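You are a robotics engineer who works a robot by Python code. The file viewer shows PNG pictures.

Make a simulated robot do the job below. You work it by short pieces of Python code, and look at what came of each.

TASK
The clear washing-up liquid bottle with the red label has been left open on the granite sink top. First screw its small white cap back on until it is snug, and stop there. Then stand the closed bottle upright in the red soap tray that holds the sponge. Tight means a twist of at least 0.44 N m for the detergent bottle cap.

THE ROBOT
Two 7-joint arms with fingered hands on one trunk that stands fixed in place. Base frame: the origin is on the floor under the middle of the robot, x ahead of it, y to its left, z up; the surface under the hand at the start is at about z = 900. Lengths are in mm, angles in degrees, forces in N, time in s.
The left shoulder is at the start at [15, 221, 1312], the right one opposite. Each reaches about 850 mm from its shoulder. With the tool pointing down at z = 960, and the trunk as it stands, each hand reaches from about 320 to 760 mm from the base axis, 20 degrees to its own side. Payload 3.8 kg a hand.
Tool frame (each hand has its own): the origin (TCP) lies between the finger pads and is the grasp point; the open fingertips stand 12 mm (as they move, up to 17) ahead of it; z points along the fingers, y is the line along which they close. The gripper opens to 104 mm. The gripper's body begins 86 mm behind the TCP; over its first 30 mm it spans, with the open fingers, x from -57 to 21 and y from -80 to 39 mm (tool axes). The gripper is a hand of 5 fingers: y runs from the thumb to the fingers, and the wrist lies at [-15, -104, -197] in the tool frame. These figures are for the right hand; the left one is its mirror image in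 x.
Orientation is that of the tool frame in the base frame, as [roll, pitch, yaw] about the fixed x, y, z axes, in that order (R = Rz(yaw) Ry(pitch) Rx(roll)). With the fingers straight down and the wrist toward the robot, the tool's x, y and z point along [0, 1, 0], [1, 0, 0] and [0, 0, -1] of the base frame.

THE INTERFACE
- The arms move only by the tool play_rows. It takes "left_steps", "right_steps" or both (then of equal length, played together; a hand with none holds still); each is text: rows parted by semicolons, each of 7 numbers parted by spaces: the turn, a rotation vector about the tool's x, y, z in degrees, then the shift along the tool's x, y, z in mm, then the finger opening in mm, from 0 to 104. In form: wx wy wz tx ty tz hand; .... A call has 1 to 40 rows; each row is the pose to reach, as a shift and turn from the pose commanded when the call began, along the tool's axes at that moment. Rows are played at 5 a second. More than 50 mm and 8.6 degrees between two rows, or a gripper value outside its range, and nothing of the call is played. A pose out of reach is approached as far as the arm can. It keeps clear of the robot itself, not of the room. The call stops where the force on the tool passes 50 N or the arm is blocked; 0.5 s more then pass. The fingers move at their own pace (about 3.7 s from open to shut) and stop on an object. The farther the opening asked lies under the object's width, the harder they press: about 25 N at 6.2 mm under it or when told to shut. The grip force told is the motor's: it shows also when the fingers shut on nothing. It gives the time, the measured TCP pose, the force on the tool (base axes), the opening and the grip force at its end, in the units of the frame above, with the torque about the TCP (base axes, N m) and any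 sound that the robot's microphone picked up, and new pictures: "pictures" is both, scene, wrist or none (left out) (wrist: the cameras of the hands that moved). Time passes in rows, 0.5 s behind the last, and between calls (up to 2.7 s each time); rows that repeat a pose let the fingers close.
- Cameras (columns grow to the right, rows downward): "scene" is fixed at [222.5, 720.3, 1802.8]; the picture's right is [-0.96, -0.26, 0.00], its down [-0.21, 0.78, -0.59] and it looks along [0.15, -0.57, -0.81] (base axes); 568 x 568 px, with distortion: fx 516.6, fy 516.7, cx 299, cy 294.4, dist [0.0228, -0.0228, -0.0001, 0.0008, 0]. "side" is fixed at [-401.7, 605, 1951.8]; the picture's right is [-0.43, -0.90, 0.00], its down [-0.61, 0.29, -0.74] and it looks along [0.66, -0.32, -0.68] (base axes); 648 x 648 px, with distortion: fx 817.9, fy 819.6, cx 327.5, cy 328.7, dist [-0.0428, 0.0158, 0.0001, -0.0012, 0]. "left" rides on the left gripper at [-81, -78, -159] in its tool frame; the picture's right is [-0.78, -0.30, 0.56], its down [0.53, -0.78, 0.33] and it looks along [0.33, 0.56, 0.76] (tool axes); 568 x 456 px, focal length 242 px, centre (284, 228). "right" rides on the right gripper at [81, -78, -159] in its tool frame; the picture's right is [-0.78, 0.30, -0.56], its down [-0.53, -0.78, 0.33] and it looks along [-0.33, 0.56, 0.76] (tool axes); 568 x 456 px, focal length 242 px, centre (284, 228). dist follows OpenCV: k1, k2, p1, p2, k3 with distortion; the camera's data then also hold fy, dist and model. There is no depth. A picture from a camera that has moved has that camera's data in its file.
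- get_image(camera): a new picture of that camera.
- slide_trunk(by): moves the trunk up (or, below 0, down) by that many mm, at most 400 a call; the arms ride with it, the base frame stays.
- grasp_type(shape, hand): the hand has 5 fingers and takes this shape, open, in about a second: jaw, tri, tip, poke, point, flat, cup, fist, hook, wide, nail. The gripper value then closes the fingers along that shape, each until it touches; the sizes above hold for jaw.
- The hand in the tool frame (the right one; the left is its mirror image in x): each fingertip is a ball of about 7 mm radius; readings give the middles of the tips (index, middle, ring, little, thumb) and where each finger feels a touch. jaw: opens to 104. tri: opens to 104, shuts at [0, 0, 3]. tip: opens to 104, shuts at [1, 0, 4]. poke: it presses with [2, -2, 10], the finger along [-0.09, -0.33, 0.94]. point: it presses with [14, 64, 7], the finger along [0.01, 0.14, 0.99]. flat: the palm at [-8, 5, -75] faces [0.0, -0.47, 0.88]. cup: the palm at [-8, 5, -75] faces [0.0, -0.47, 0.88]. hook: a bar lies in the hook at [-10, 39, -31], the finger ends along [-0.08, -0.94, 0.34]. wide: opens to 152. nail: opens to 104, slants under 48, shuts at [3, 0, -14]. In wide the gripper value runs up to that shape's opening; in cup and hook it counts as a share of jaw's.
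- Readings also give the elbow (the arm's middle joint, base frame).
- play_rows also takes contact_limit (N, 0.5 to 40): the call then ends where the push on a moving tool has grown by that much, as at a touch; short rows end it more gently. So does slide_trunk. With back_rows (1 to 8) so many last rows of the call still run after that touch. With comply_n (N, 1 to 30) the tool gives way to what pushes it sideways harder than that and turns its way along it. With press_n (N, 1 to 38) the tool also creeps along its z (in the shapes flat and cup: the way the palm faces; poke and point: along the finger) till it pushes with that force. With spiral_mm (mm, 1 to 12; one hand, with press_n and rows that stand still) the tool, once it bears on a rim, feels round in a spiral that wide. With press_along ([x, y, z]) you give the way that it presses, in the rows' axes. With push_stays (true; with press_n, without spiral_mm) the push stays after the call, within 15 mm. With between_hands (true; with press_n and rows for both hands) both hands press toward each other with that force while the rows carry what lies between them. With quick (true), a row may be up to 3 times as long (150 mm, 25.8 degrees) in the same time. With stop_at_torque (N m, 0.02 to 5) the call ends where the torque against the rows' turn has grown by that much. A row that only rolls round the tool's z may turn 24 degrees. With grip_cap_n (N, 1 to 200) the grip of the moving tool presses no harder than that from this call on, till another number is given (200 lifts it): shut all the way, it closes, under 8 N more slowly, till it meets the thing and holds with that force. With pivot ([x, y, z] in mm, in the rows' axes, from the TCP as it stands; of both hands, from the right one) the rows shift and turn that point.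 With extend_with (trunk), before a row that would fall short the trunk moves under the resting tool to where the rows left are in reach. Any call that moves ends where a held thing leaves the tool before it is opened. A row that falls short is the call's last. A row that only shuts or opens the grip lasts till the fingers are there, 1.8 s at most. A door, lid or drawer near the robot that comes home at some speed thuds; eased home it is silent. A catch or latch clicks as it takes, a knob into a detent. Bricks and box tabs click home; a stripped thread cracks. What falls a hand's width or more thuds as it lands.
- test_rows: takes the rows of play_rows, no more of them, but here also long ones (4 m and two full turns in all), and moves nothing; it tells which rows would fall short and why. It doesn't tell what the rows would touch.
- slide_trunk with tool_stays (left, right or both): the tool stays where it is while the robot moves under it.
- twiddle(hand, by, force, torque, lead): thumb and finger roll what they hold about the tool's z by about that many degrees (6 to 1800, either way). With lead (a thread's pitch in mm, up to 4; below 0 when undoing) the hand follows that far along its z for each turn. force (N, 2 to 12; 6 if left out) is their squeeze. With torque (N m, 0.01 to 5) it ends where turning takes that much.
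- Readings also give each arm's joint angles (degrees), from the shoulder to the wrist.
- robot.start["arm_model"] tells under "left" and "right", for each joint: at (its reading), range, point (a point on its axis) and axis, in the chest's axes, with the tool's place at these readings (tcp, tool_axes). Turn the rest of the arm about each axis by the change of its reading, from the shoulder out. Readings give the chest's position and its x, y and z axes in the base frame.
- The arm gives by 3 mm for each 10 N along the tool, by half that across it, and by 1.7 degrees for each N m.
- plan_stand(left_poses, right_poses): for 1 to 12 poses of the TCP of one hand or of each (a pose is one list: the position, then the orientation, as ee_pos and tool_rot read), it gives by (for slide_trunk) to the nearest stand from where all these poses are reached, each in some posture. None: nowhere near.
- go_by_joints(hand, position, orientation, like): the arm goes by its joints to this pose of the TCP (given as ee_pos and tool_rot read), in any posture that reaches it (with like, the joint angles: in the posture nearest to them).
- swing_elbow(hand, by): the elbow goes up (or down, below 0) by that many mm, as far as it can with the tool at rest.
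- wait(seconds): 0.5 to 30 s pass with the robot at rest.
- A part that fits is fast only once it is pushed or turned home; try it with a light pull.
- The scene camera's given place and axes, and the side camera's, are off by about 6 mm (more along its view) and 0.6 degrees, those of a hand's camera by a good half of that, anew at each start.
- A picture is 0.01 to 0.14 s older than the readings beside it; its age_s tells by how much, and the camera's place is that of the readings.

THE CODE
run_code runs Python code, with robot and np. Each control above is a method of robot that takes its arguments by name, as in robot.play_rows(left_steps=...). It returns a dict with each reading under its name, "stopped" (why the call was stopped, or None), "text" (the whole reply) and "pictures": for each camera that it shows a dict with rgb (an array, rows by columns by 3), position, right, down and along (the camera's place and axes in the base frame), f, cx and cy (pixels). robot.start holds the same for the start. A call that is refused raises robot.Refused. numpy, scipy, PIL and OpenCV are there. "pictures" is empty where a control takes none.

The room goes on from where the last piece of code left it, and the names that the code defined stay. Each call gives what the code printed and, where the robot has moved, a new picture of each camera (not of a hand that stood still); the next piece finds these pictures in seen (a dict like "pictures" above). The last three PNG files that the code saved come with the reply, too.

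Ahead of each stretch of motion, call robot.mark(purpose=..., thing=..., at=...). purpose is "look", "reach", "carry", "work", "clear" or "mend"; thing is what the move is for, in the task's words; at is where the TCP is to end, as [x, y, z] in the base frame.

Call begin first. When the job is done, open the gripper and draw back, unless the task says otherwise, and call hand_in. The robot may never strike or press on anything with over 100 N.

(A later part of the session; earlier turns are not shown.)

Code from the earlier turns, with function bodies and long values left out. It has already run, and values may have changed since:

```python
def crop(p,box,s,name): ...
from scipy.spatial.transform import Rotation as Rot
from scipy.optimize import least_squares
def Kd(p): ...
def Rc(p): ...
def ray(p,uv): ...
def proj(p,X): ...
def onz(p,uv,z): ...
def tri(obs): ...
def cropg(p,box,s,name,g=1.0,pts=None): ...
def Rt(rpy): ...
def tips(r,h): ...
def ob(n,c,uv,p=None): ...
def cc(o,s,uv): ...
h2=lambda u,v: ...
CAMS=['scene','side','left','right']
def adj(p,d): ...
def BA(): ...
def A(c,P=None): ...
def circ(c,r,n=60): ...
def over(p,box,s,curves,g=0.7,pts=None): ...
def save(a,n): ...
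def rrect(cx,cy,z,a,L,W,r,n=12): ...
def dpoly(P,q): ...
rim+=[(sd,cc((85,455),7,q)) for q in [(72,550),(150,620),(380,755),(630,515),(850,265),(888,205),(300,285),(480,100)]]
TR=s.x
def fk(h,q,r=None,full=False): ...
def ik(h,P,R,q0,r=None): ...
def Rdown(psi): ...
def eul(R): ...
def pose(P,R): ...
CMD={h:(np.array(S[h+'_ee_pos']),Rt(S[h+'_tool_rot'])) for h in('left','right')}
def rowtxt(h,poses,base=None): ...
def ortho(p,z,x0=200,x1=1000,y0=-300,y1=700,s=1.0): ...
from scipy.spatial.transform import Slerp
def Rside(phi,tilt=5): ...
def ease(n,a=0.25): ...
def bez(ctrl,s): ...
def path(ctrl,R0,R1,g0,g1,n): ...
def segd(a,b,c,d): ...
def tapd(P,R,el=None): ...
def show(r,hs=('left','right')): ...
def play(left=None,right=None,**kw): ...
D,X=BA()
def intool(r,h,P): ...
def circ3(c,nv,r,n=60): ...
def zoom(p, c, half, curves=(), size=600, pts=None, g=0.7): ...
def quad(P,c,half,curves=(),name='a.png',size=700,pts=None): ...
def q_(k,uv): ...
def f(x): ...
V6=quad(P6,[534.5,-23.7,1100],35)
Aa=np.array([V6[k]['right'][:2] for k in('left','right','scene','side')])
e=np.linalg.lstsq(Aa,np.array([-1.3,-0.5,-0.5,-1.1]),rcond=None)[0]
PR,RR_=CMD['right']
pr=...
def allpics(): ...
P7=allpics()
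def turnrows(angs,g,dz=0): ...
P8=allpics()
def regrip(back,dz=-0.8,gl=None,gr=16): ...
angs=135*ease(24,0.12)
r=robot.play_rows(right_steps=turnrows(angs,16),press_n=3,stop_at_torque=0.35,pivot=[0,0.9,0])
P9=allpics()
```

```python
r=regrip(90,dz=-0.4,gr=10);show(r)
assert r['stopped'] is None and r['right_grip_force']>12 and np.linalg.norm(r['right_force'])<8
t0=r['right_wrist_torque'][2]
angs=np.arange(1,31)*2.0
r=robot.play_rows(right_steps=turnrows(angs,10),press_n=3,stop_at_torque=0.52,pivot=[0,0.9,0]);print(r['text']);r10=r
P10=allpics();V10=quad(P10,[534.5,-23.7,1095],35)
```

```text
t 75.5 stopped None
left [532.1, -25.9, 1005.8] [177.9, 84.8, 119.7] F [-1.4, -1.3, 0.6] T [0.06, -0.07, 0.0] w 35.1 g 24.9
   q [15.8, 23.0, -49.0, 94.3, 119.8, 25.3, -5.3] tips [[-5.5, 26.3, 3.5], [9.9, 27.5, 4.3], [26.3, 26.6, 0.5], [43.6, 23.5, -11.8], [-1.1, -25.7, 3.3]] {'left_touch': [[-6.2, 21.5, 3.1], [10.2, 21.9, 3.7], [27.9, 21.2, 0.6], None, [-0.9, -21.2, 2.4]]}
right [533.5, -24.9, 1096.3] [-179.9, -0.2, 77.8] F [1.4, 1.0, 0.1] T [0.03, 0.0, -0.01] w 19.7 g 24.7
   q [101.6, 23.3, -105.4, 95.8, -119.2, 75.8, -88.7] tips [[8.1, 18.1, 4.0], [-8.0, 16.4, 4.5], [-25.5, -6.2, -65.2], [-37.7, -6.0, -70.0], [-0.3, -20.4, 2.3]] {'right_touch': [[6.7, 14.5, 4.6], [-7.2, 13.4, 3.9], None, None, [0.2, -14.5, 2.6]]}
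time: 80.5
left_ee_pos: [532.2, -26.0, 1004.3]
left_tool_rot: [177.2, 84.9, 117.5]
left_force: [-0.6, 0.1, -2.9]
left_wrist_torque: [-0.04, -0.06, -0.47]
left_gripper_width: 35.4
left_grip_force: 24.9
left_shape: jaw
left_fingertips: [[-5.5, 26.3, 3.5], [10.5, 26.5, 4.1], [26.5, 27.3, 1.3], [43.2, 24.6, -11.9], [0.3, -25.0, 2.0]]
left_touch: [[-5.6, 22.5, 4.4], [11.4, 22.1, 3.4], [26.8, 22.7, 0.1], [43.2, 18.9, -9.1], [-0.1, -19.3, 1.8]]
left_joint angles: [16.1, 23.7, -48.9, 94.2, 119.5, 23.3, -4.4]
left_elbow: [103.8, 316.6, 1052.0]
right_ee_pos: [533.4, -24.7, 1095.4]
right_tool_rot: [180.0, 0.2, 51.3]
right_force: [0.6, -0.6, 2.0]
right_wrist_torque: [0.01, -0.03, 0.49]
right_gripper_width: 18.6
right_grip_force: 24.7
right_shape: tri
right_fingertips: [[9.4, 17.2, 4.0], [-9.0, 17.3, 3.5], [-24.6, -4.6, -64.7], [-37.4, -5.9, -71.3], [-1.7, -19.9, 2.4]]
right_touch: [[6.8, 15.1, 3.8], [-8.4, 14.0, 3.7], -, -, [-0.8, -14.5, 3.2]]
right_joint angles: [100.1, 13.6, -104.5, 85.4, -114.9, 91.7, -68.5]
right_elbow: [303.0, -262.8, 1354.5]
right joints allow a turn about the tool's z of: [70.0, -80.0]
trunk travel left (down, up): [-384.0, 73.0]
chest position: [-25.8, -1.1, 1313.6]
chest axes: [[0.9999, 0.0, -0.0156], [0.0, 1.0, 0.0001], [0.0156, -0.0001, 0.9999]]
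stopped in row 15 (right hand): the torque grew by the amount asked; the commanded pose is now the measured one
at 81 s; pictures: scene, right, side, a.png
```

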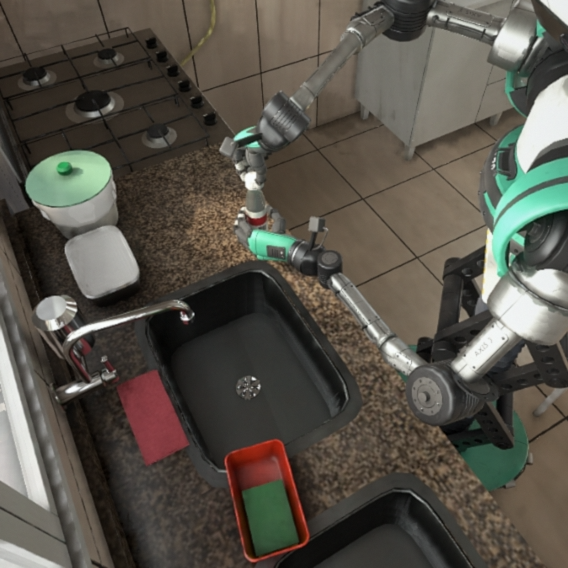

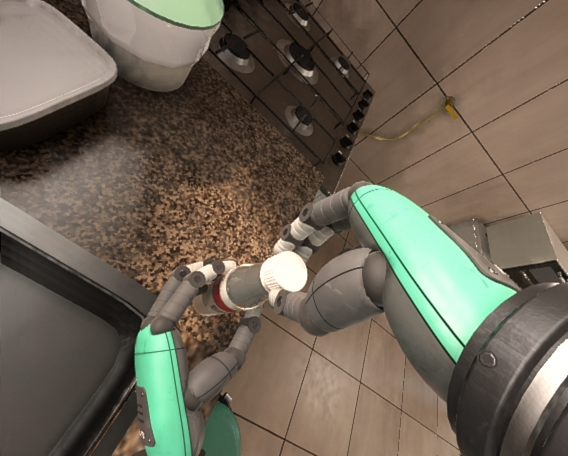

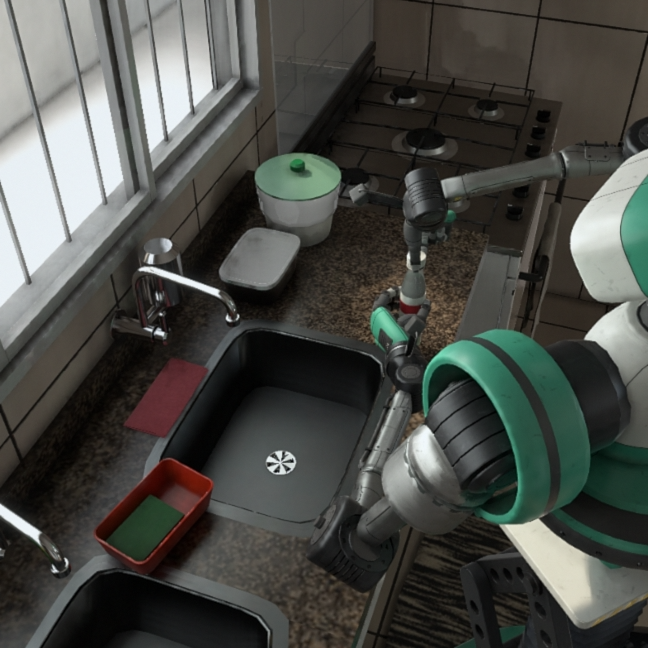

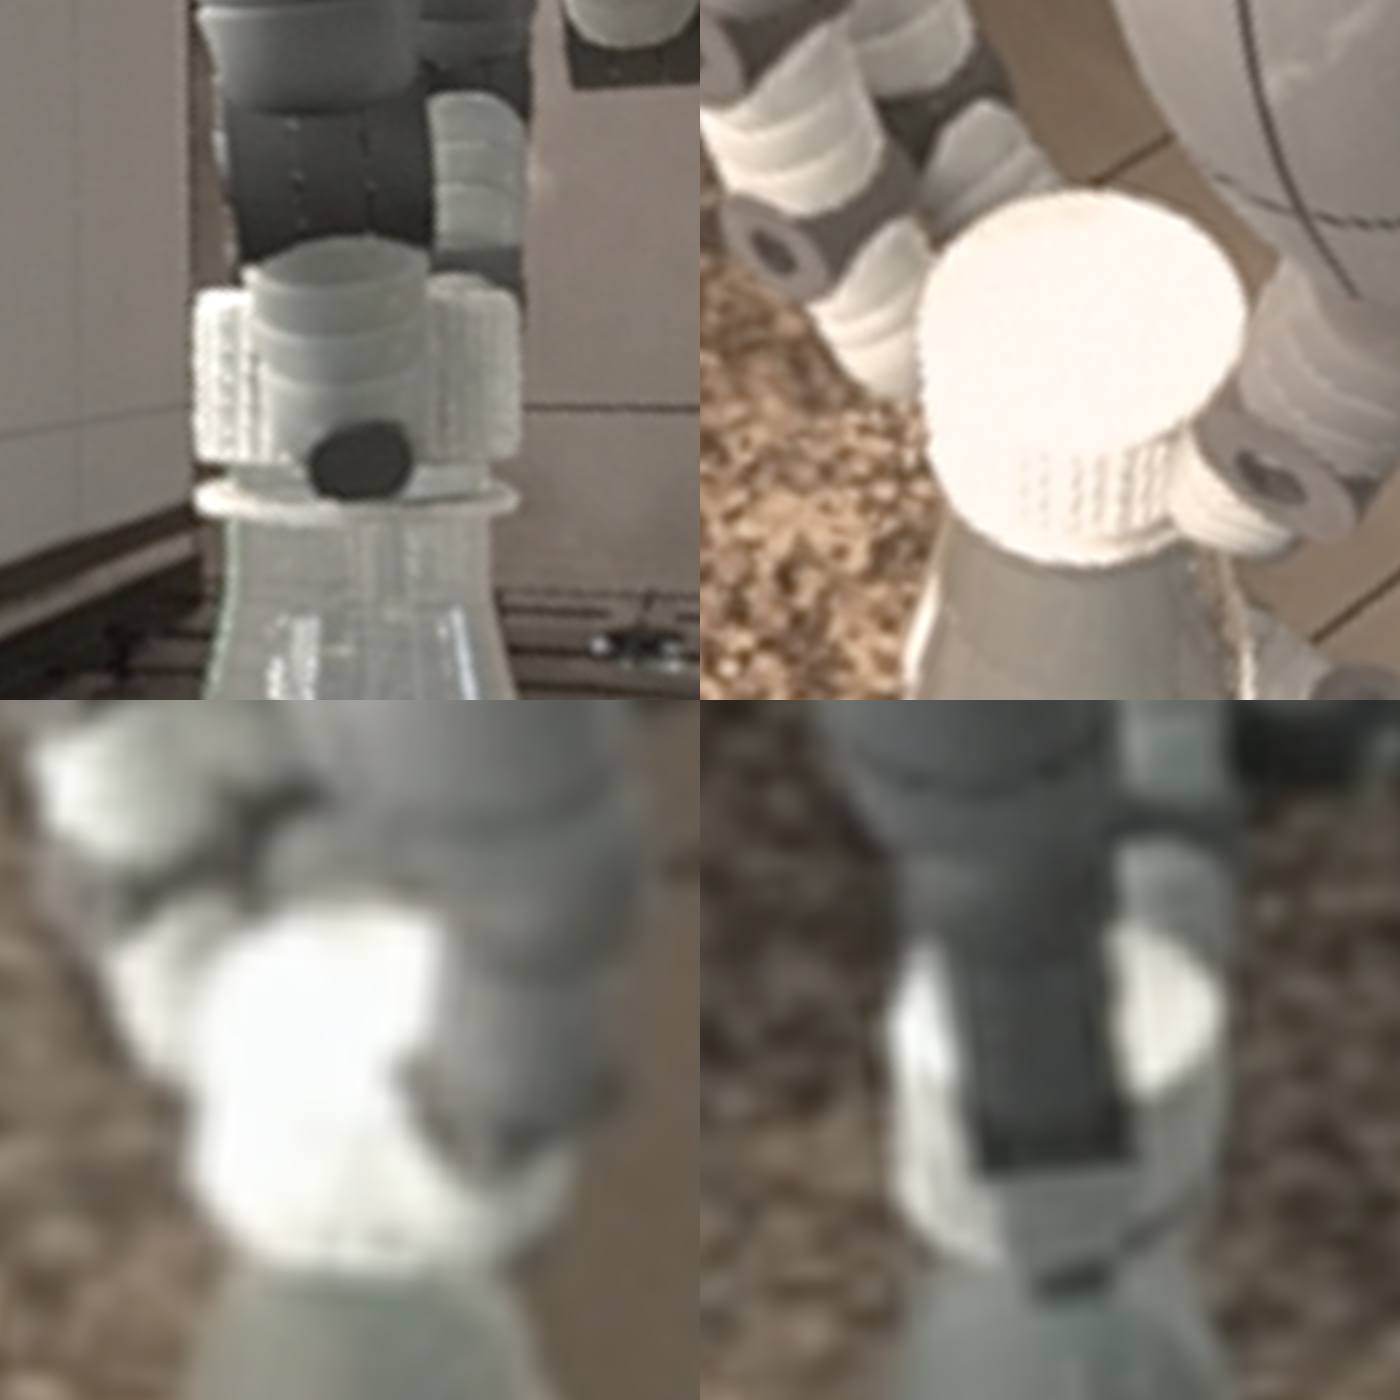

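```python
ts=[]
for i in range(4):
    w=robot.wait(seconds=0.5);ts.append((w['right_wrist_torque'][2],w['left_wrist_torque'][2]))
print(ts,np.mean(ts,0));show(w)
```

```text
[(0.54, -0.5), (0.55, -0.53), (0.49, -0.51), (0.52, -0.5)] [ 0.53 -0.51]
t 85.3 stopped None
left [532.5, -26.1, 1004.4] [174.1, 84.9, 115.1] F [-0.9, -0.6, -3.8] T [-0.01, -0.07, -0.5] w 35.4 g 24.6
   q [15.8, 23.3, -48.8, 94.2, 118.8, 24.0, -4.3] tips [[-5.5, 26.3, 3.5], [10.5, 26.5, 4.1], [26.1, 26.5, -0.1], [43.2, 24.6, -11.9], [0.3, -25.0, 2.0]] {'left_touch': [[-5.8, 22.2, 4.1], [11.2, 21.7, 3.6], [26.7, 22.3, 0.0], None, [-0.7, -19.8, 3.0]]}
right [533.7, -24.7, 1095.4] [180.0, 0.1, 51.3] F [0.3, 0.3, 2.4] T [-0.01, 0.02, 0.52] w 18.7 g 24.7
   q [100.1, 13.6, -104.5, 85.4, -114.9, 91.6, -68.6] tips [[7.2, 17.3, 4.2], [-9.0, 17.3, 3.5], [-24.6, -4.6, -64.7], [-37.4, -5.9, -71.3], [-1.7, -19.9, 2.4]] {'right_touch': [[6.2, 14.3, 3.5], [-8.0, 13.7, 4.6], None, None, [-0.9, -16.6, 3.0]]}
at 85 s; pictures: scene, side
```

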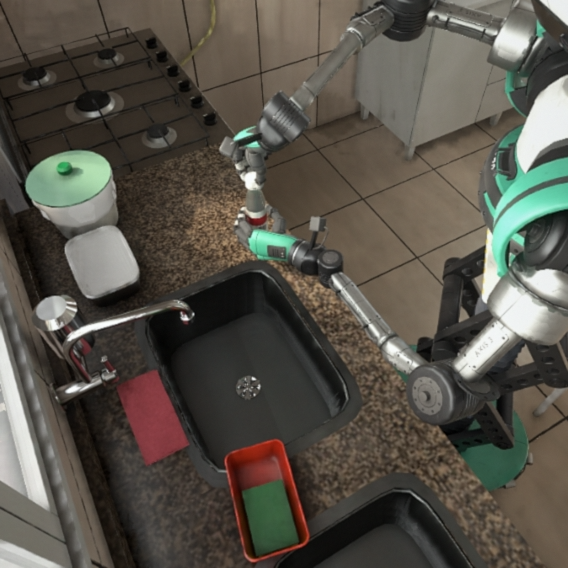

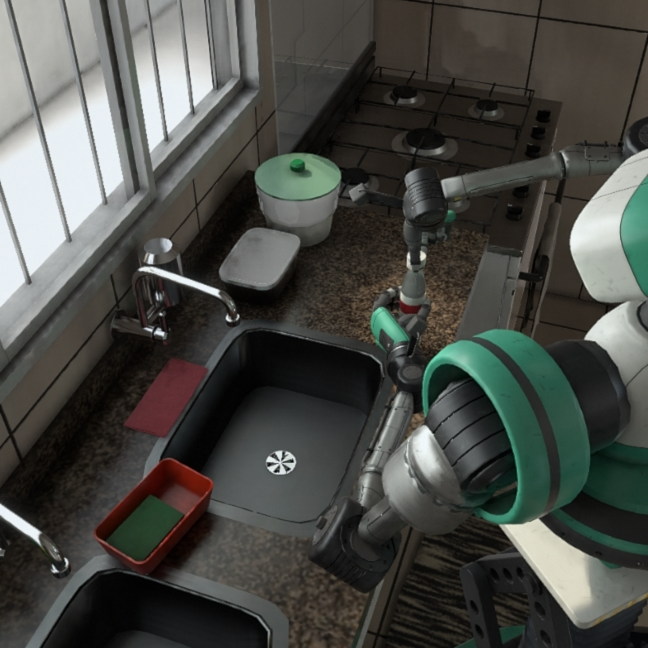

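```python
CMD['right']=(np.array(w['right_ee_pos']),Rt(w['right_tool_rot']))
PR,RR_=CMD['right'];E=np.array([520,-170,1220.])
pr=[(PR,RR_,50)]+path([PR,PR+[0,0,90],[525,-90,1220],E],RR_,Rdown(-15),50,80,11)
robot.mark(purpose='clear',thing='white cap',at=E.tolist())
r=play(None,pr);show(r);r11=r
P11=allpics();V11=quad(P11,[533.5,-24.5,1090],35)
cur=[circ([533.5,-24.5,901],21),circ([533.5,-24.5,1007],22),circ([533.5,-24.5,1080],17)]
_=quad(P11,[533.5,-24.5,1000],120,cur,'b.png',600)
```

```text
t 89.2 stopped None
left [532.1, -26.2, 1004.8] [-179.7, 84.8, 121.5] F [-0.2, -0.1, -0.8] T [-0.06, 0.01, 0.0] w 34.7 g 24.9
   q [16.0, 23.4, -49.1, 94.5, 120.5, 24.6, -5.3] tips [[-4.9, 26.1, 4.2], [10.6, 26.1, 3.6], [26.8, 24.7, -0.5], [43.2, 24.6, -11.9], [-1.0, -26.4, 2.5]] {'left_touch': [[-4.8, 21.8, 3.1], [10.0, 20.9, 4.2], [26.6, 20.0, 0.0], None, [-1.0, -20.3, 3.5]]}
right [516.0, -167.2, 1219.5] [180.0, 0.2, 74.0] F [1.2, 0.7, -0.7] T [0.03, 0.01, -0.01] w 80.5 g 0.0
   q [112.0, 47.9, -97.7, 107.1, -109.9, 84.0, -104.4] tips [[8.7, 47.0, 4.5], [-8.5, 46.9, 4.9], [-26.0, -6.5, -55.3], [-36.7, -7.8, -61.5], [0.2, -47.8, 2.5]] {}
at 89 s; pictures: scene, right, side, a.png, b.png
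```

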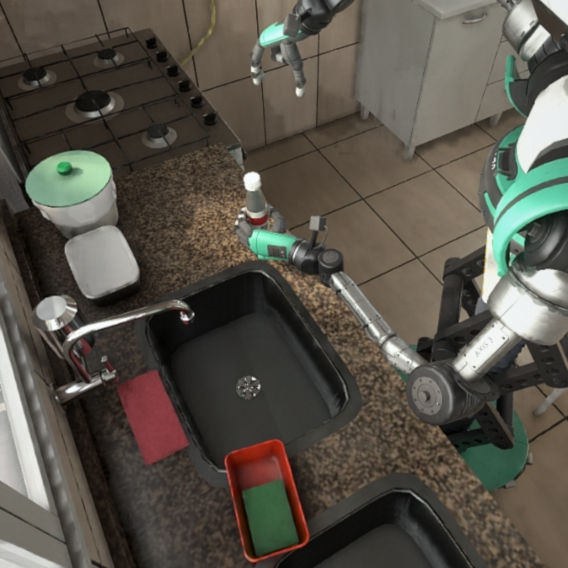

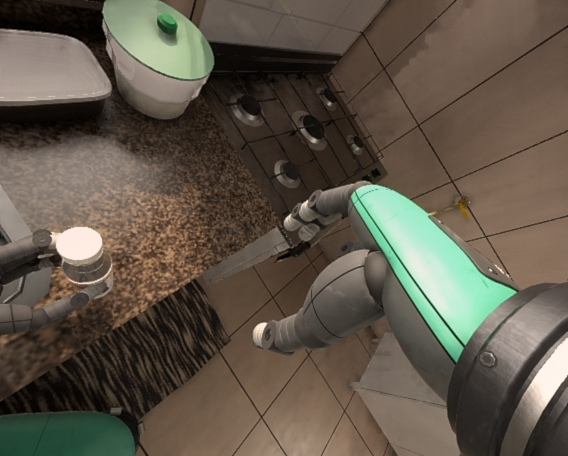

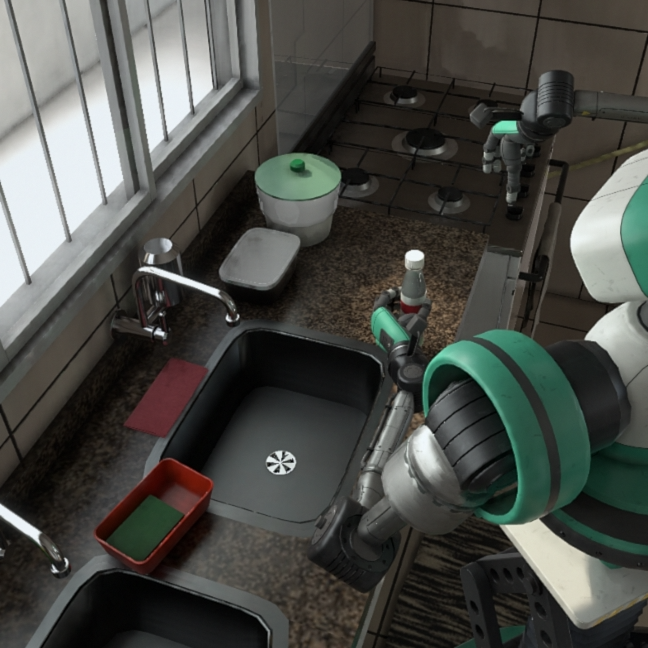

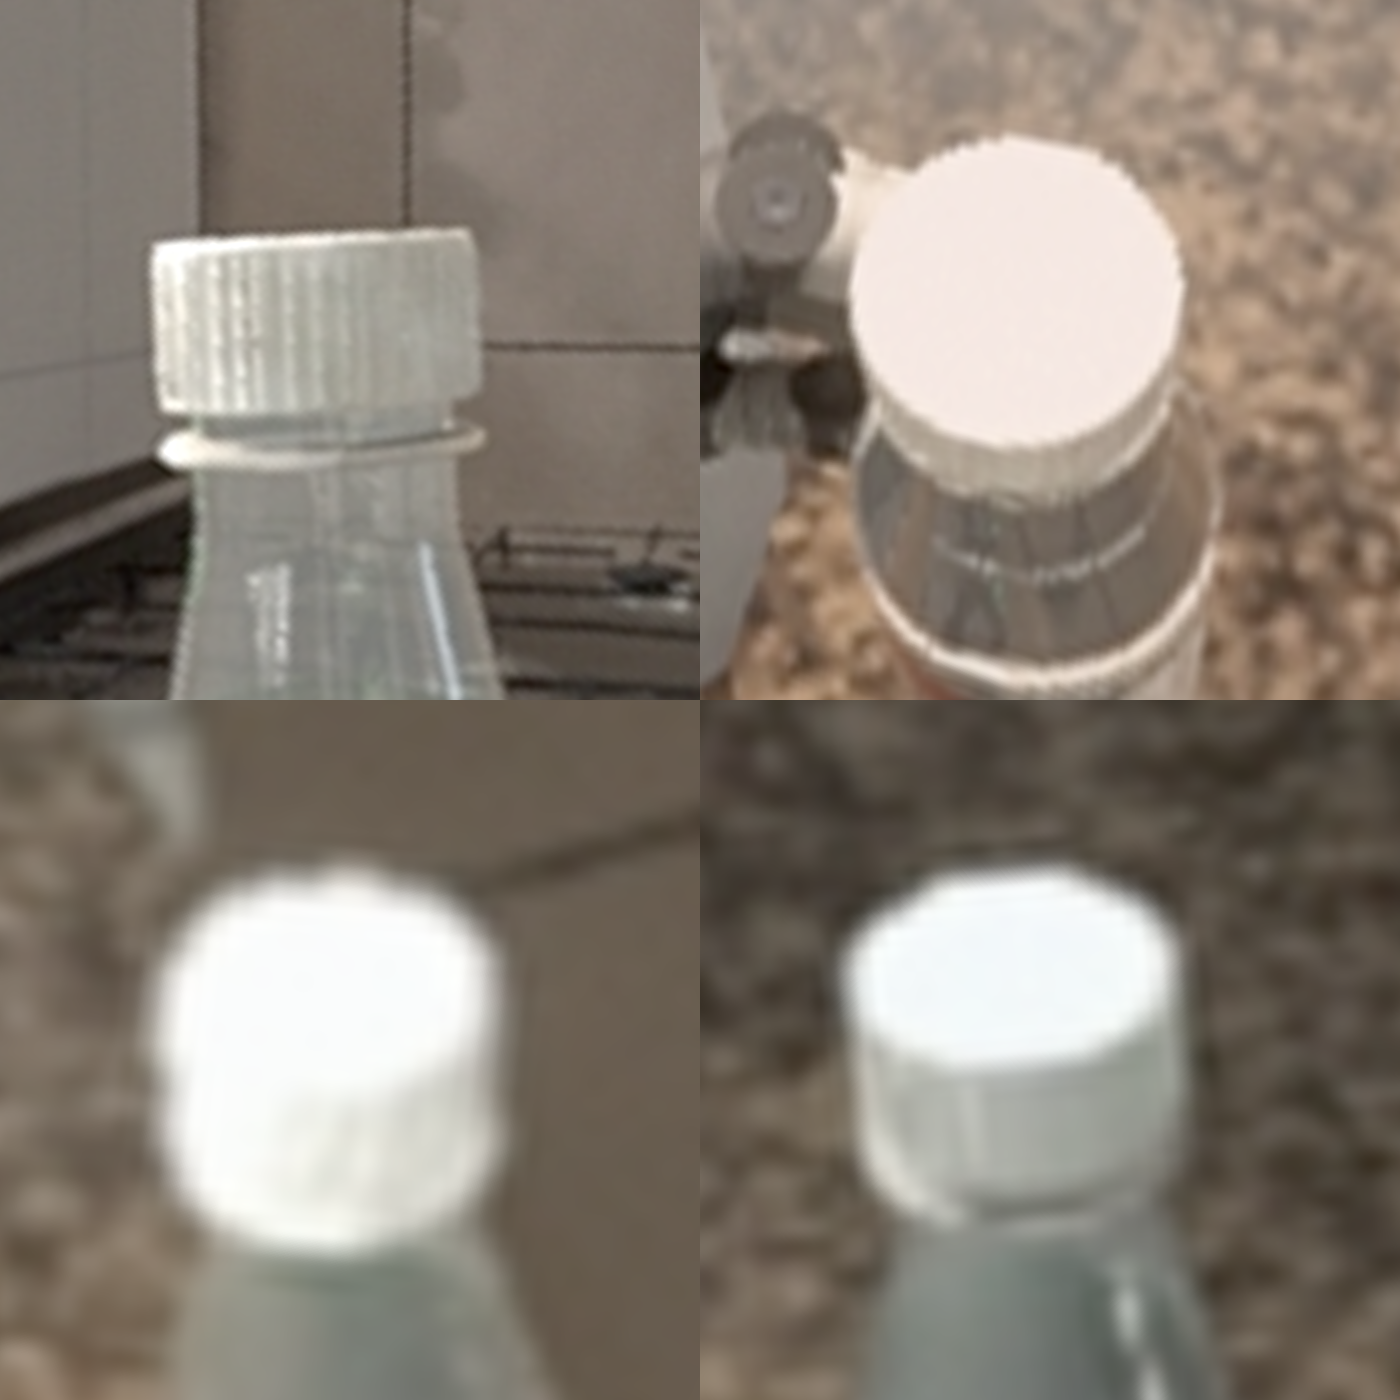

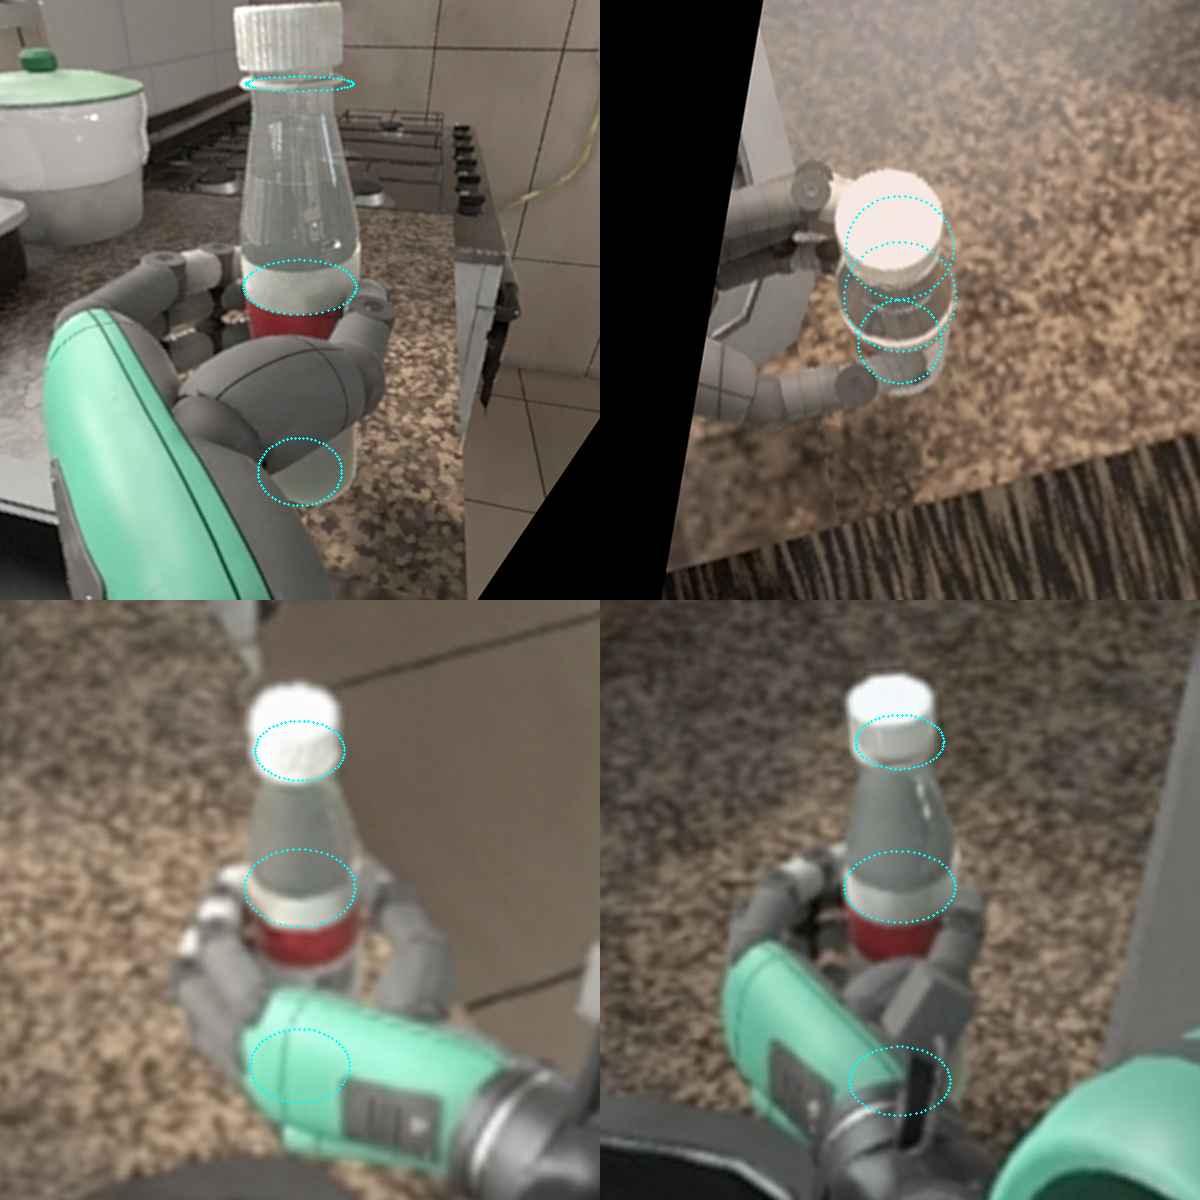

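```python
Vb=_
top,e1=tri([(V11[k],q_(k,uv)) for k,uv in dict(left=(313,237),right=(1017,290),scene=(327,987),side=(1012,965)).items()])
base,e2=tri([(Vb['left'],(311,469)),(Vb['right'],(303,353))]);print(top,e1,base,e2)
ax=(top-base)/np.linalg.norm(top-base);print(np.degrees(ax[:2]))
ax_t=Rt(r11['left_tool_rot']).T@ax;base_t=intool(r11,'left',base);top_t=intool(r11,'left',top);print(ax_t,base_t,top_t)
sc,lf,sd=A('scene'),A('left'),A('side')
rim=[(sc,q) for p,q in rim[:12]]+[(lf,q) for p,q in rim[12:22]]+[(sd,q) for p,q in rim[22:]]
s=least_squares(lambda x:[dpoly(proj(p,rrect(*x)),np.array(q)) for p,q in rim],TR);TR=s.x;print(TR)
u=np.array([np.cos(np.radians(TR[3])),np.sin(np.radians(TR[3]))]);v=np.array([u[1],-u[0]])
print([((X[n][:2]-TR[:2])@u).round(1) for n in('sp1','sp2')])
TT=TR[:2]-u*50.5
def upright(R,a_t):
    a=R@a_t;w_=np.cross(a,[0,0,1.]);return Rot.from_rotvec(w_).as_matrix()@R
RT=upright(Rside(-5),ax_t);HT=np.array([*TT,972.])-RT@base_t
PL,RL_=CMD['left']
pc=path([PL,PL+[0,0,70],[430,150,1085],[400,350,1095],HT+[0,0,12],HT],RL_,RT,26,26,26)
print(HT,min(tapd(P,R) for P,R,g in pc),np.array([P+R@base_t for P,R,g in pc]).round()[::2])
print(robot.test_rows(left_steps=rowtxt('left',pc+[(HT-[0,0,72],RT,26),(HT-[0,0,55]-RT[:,2]*70,RT,80),(HT+[0,0,40]-RT[:,2]*80,RT,80)]))['text'])
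```

```text
[ 534.34  -20.53 1101.44] [0.2, 0.2, 0.1, 0.3] [529.19 -28.63 903.12] [0.3, 0.3]
[1.48 2.34]
[-0.99  0.04 -0.11] [101.21  -3.7    9.78] [-95.9    4.81 -12.44]
[344.83 519.64 948.   122.16 168.1   96.77  14.14]
[np.float64(-25.1), np.float64(-24.9)]
[ 373.26  476.09 1073.74] 121.17133108101432 [[531. -28. 905.]
 [530. -26. 915.]
 [522. -12. 933.]
 [504.  28. 953.]
 [478.  90. 967.]
 [451. 163. 977.]
 [427. 241. 982.]
 [407. 316. 984.]
 [392. 382. 984.]
 [380. 434. 982.]
 [374. 465. 977.]
 [372. 475. 974.]
 [372. 477. 972.]]
every row is in reach
left fingertips at the last pose, as now bent (base frame): [[308.0, 511.0, 1129.0], [306.0, 512.0, 1113.0], [301.0, 513.0, 1098.0], [287.0, 514.0, 1083.0], [301.0, 460.0, 1122.0]]
at 92 s; pictures: scene, side
```

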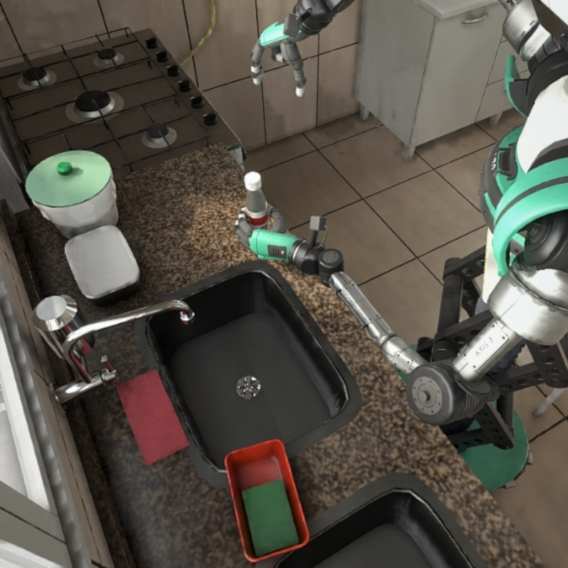

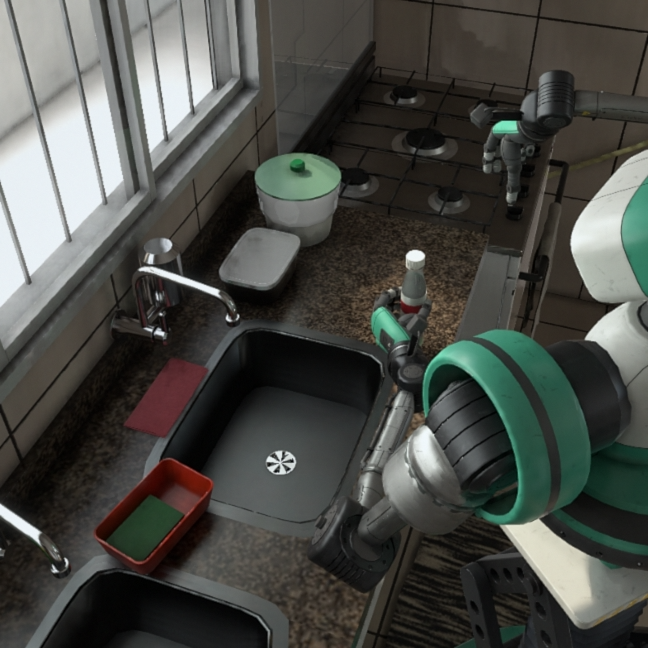

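```python
t2=[onz(sd,h2(122,1138),z) for z in (1000,1050,1100,1150,1200)];print(np.array(t2))
kn=HT+RT@[15,70,-70];dmin=min(np.linalg.norm((t-kn)[:2]) for t in t2);print(dmin)
assert dmin>100
robot.mark(purpose='carry',thing='closed bottle, to the red soap tray',at=[float(HT[0]),float(HT[1]),1008.])
r=play(pc+[pc[-1]]*2);show(r,('left',));r12=r;print(r['left_elbow'],r.get('left_mean force'))
P12=allpics()
Rl=Rt(r['left_tool_rot']);b_=r['left_ee_pos']+Rl@base_t;t_=r['left_ee_pos']+Rl@top_t;print(b_,t_)
sp=np.array([X[n] for n in('sp1','sp2','sp3','sp4')])
cur=[rrect(*TR),circ(b_,20.5),circ(t_,16)]
def trio(P,c,half,curves=(),name='a.png',size=700,pts=None):
    Z={k:zoom(A(k,P),c,half,curves,size=size,pts=pts,g=0.6) for k in ('left','scene','side')}
    save(np.hstack([Z[k][0] for k in Z]),name);return {k:Z[k][1] for k in Z}
V12=trio(P12,[*TT,990],130,cur,'a.png',600,sp)
```

```text
[[ 266.8   664.   1000.  ]
 [ 231.78  660.73 1050.  ]
 [ 196.76  657.45 1100.  ]
 [ 161.74  654.18 1150.  ]
 [ 126.72  650.91 1200.  ]]
119.20693958634686
t 97.8 stopped None
left [381.2, 478.3, 1073.1] [158.5, 83.1, 152.5] F [0.3, -0.1, -2.0] T [-0.02, -0.02, 0.02] w 34.5 g 25.1
   q [-29.0, 109.7, -35.0, 126.4, 144.0, 86.3, 55.6] tips [[-5.0, 25.1, 4.3], [11.4, 26.2, 4.5], [26.8, 26.3, 1.2], [43.2, 24.6, -11.9], [-0.3, -26.2, 2.7]] {'left_touch': [[-5.0, 21.9, 3.0], [10.1, 21.4, 4.3], [26.7, 20.7, 0.9], None, [0.1, -21.1, 3.3]]}
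[76.8, 500.8, 1373.7] [-0.12, -0.22, -2.02]
[379.69 479.25 971.37] [ 379.64  479.02 1169.91]
at 98 s; pictures: scene, left, side, a.png
```

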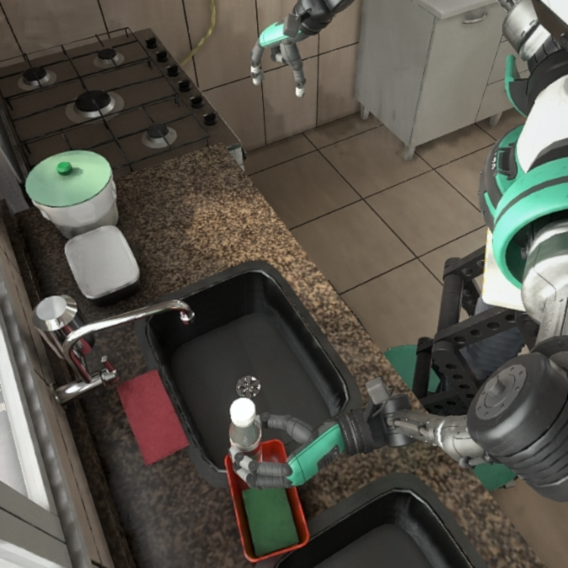

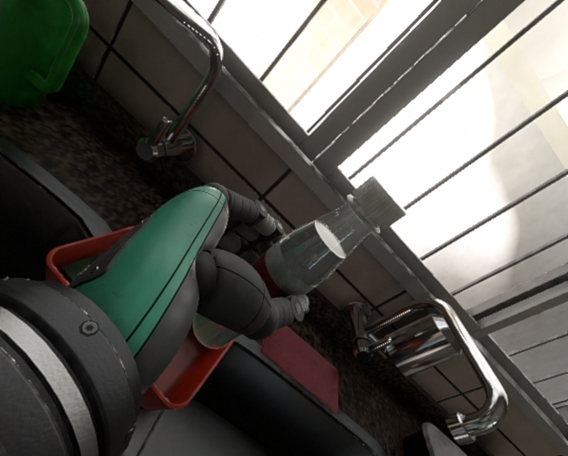

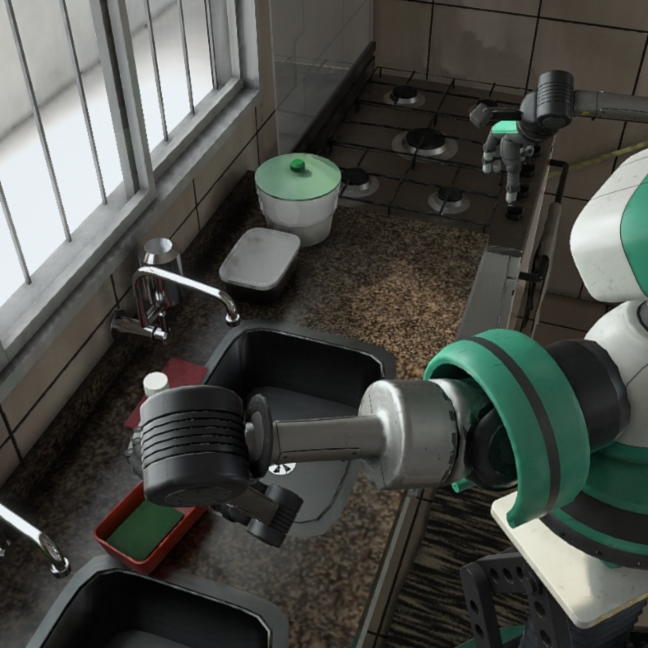

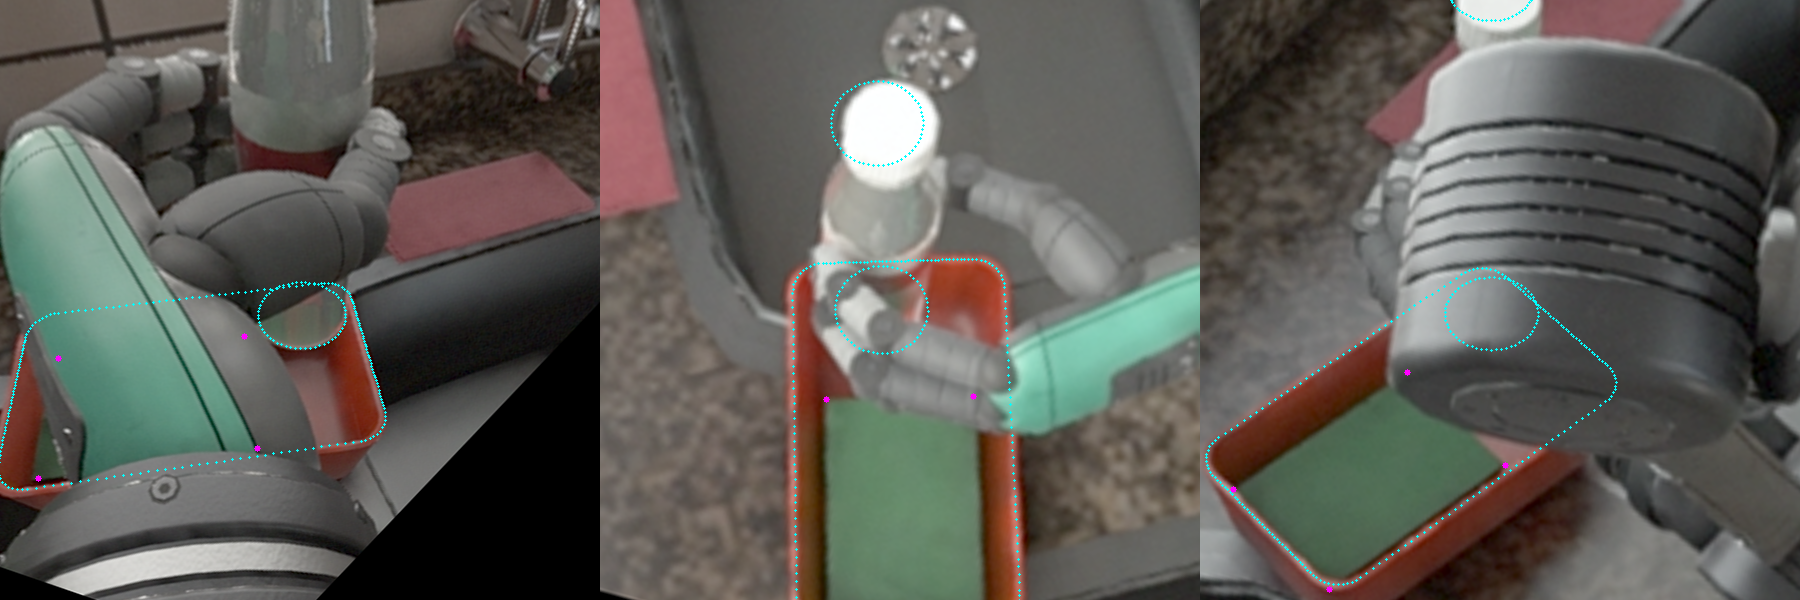

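```python
a,Vl=zoom(A('left',P12),[365,460,950],70,cur,size=1000,pts=sp,g=0.55);save(a,'a.png')
Vt=trio(P12,t_,40,cur,'b.png',600)
a,Vs=zoom(A('scene',P12),[375,478,990],85,cur,size=900,pts=np.vstack([sp,tips(r12,'left')]),g=0.7);save(a,'c.png')
```

```text
at 98 s; pictures: a.png, b.png, c.png
```

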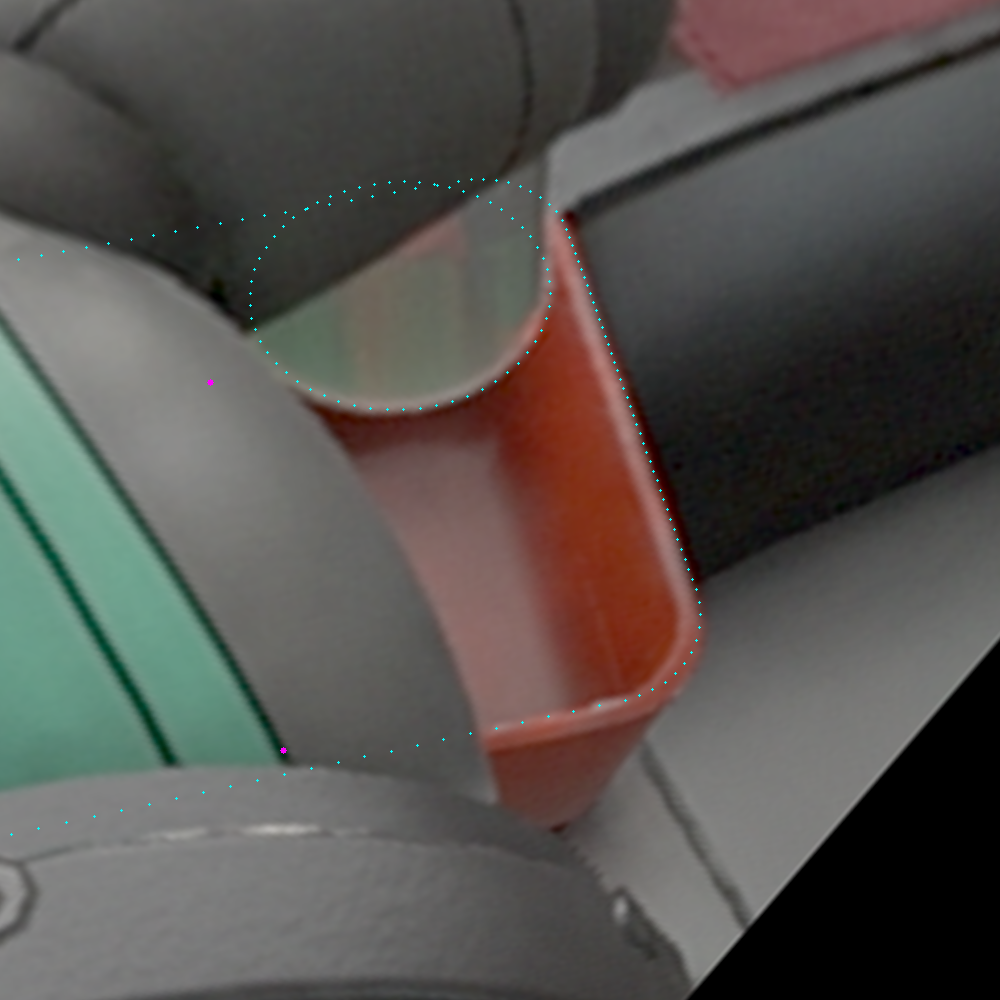

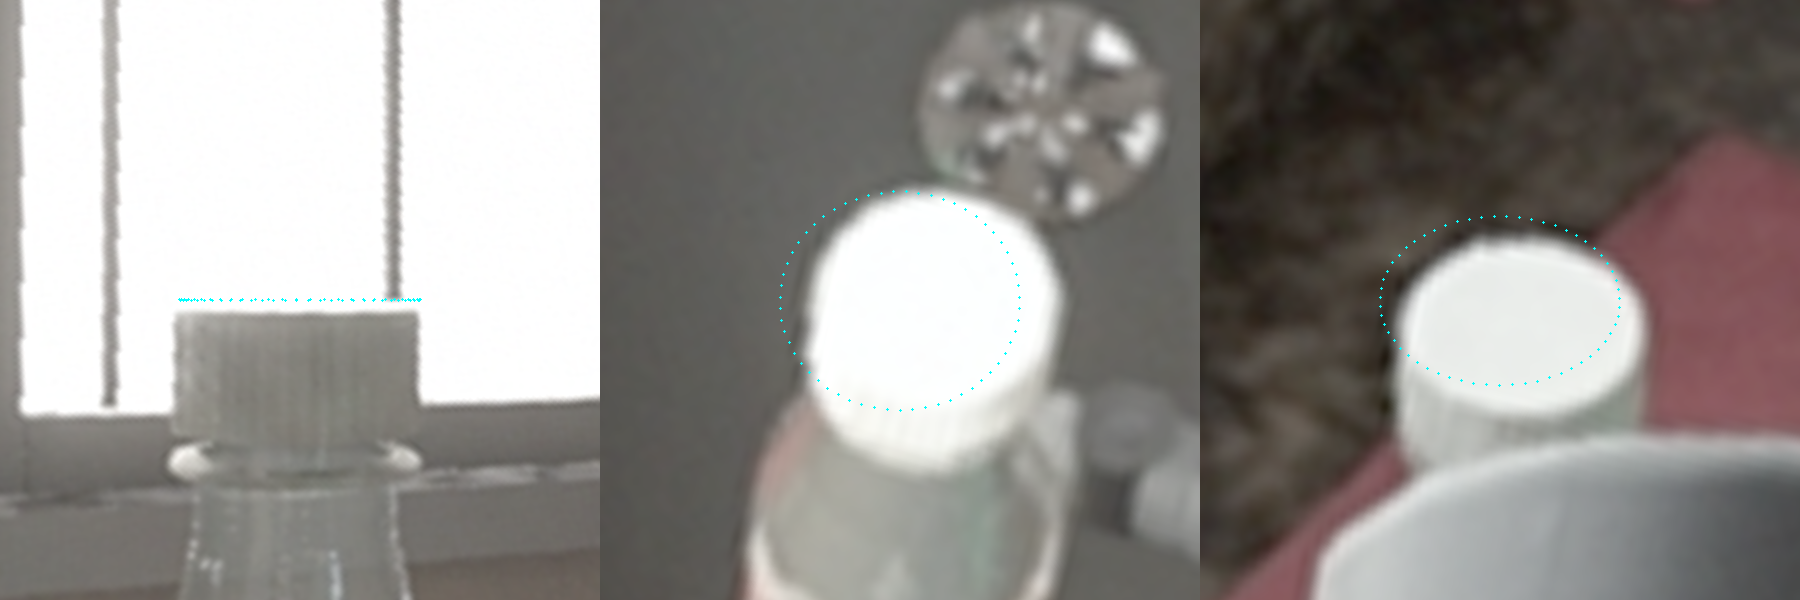

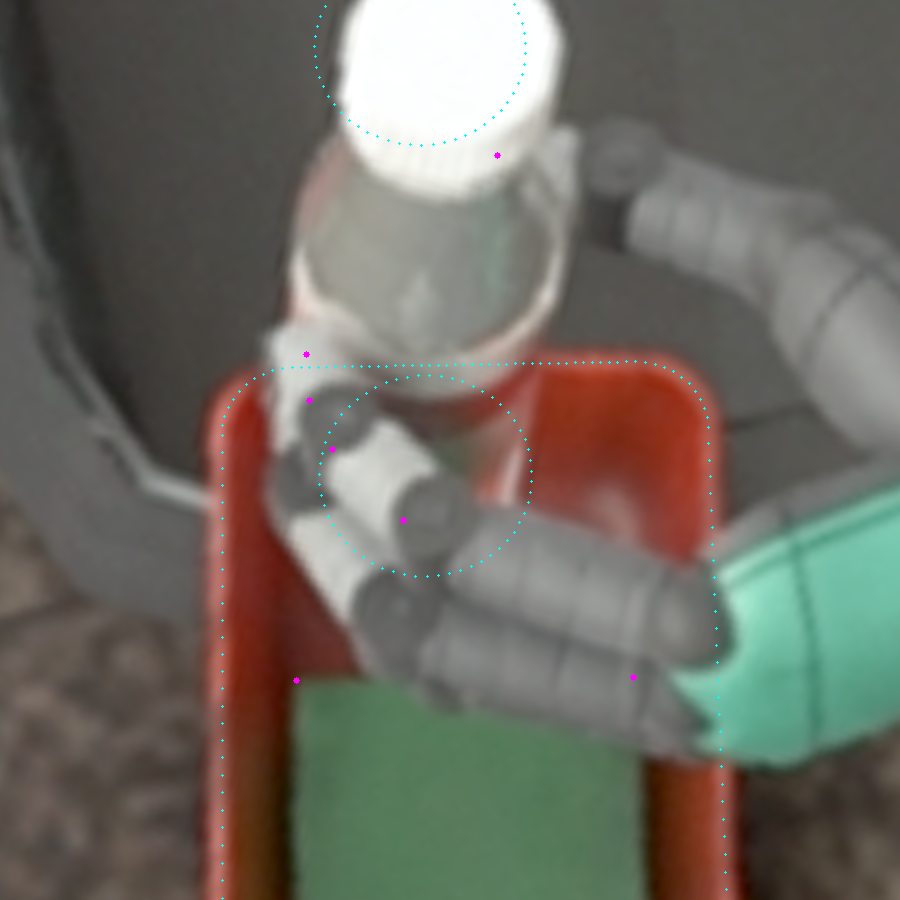

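```python
top,e=tri([(Vt['left'],(297,311)),(Vt['scene'],(333,300)),(Vt['side'],(322,327))]);print(top,e)
bb=b_+np.array([1.0,0.2,-0.7])
PL=np.array(r12['left_ee_pos']);Rl=Rt(r12['left_tool_rot']);CMD['left']=(PL,Rl)
ax=(top-bb)/np.linalg.norm(top-bb);print(np.degrees(ax[:2]))
ax_t=Rl.T@ax;base_t=Rl.T@(bb-PL)
R2=upright(Rl,ax_t);TT=TR[:2]-u*49.9-v*0.5;print(TT)
sl=Slerp([0,1],Rot.from_matrix([Rl,R2]))
zs=list(np.arange(967,914,-4.5))+list(np.arange(913.5,897,-1.5))
pd=[]
for i,z in enumerate(zs):
    s_=min(1,(i+1)/4);R=sl(s_).as_matrix();b=np.array([*(bb[:2]+(TT-bb[:2])*s_),z]);pd.append((b-R@base_t,R,26))
r=play(pd,contact_limit=3.5);print(r['text']);r13=r
P13=allpics()
Rl=Rt(r['left_tool_rot']);b_=r['left_ee_pos']+Rl@base_t;t_=b_+Rl@ax_t*197.5;print(b_,t_)
cur=[rrect(*TR),circ(b_,20.5),circ(t_,16)]
V13=trio(P13,[*TT,960],110,cur,'a.png',600,sp);Vt=trio(P13,t_,40,cur,'b.png',500)
```

```text
[ 375.65  476.89 1168.68] [0.8, 0.8, 0.3]
[-1.46 -0.74]
[370.97 477.13]
time: 105.3
left_ee_pos: [374.0, 477.7, 1009.8]
left_tool_rot: [165.7, 82.1, 159.6]
left_force: [0.0, -0.7, -0.7]
left_wrist_torque: [0.01, -0.01, 0.01]
left_gripper_width: 33.9
left_grip_force: 24.7
left_shape: jaw
left_fingertips: [[-5.4, 26.3, 4.6], [11.4, 26.2, 4.5], [26.8, 26.3, 1.2], [43.2, 24.6, -11.9], [-0.3, -26.2, 2.7]]
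left_touch: [[-5.8, 22.5, 0.8], [11.0, 20.7, 4.0], [26.5, 21.8, 1.4], -, [-0.1, -20.9, 3.6]]
left_joint angles: [-32.7, 91.7, -30.2, 117.1, 133.7, 80.1, 47.8]
left_elbow: [29.6, 514.6, 1294.4]
right_ee_pos: [516.3, -166.7, 1219.5]
right_tool_rot: [180.0, 0.2, 74.0]
right_force: [0.2, -0.7, 0.6]
right_wrist_torque: [0.02, 0.02, 0.02]
right_gripper_width: 80.5
right_grip_force: 0.0
right_shape: tri
right_fingertips: [[8.7, 47.0, 4.5], [-8.5, 46.9, 4.9], [-26.0, -6.5, -55.3], [-36.7, -7.8, -61.5], [0.2, -47.8, 2.5]]
right_joint angles: [112.0, 47.9, -97.7, 107.2, -110.0, 83.9, -104.4]
right_elbow: [219.3, -419.1, 1389.5]
left joints allow a turn about the tool's z of: [250.0, -90.0]
trunk travel left (down, up): [-384.0, 72.0]
chest position: [-24.7, -0.3, 1315.2]
chest axes: [[0.9999, 0.0, -0.0154], [0.0, 1.0, -0.0003], [0.0154, 0.0003, 0.9999]]
stopped in row 21 (left hand): the force on the tool changed by as much as was asked; the commanded pose now lies on the row's line, as far along as the tool got
[371.19 478.06 907.4 ] [ 370.6   477.03 1104.89]
at 105 s; pictures: scene, left, side, a.png, b.png
```

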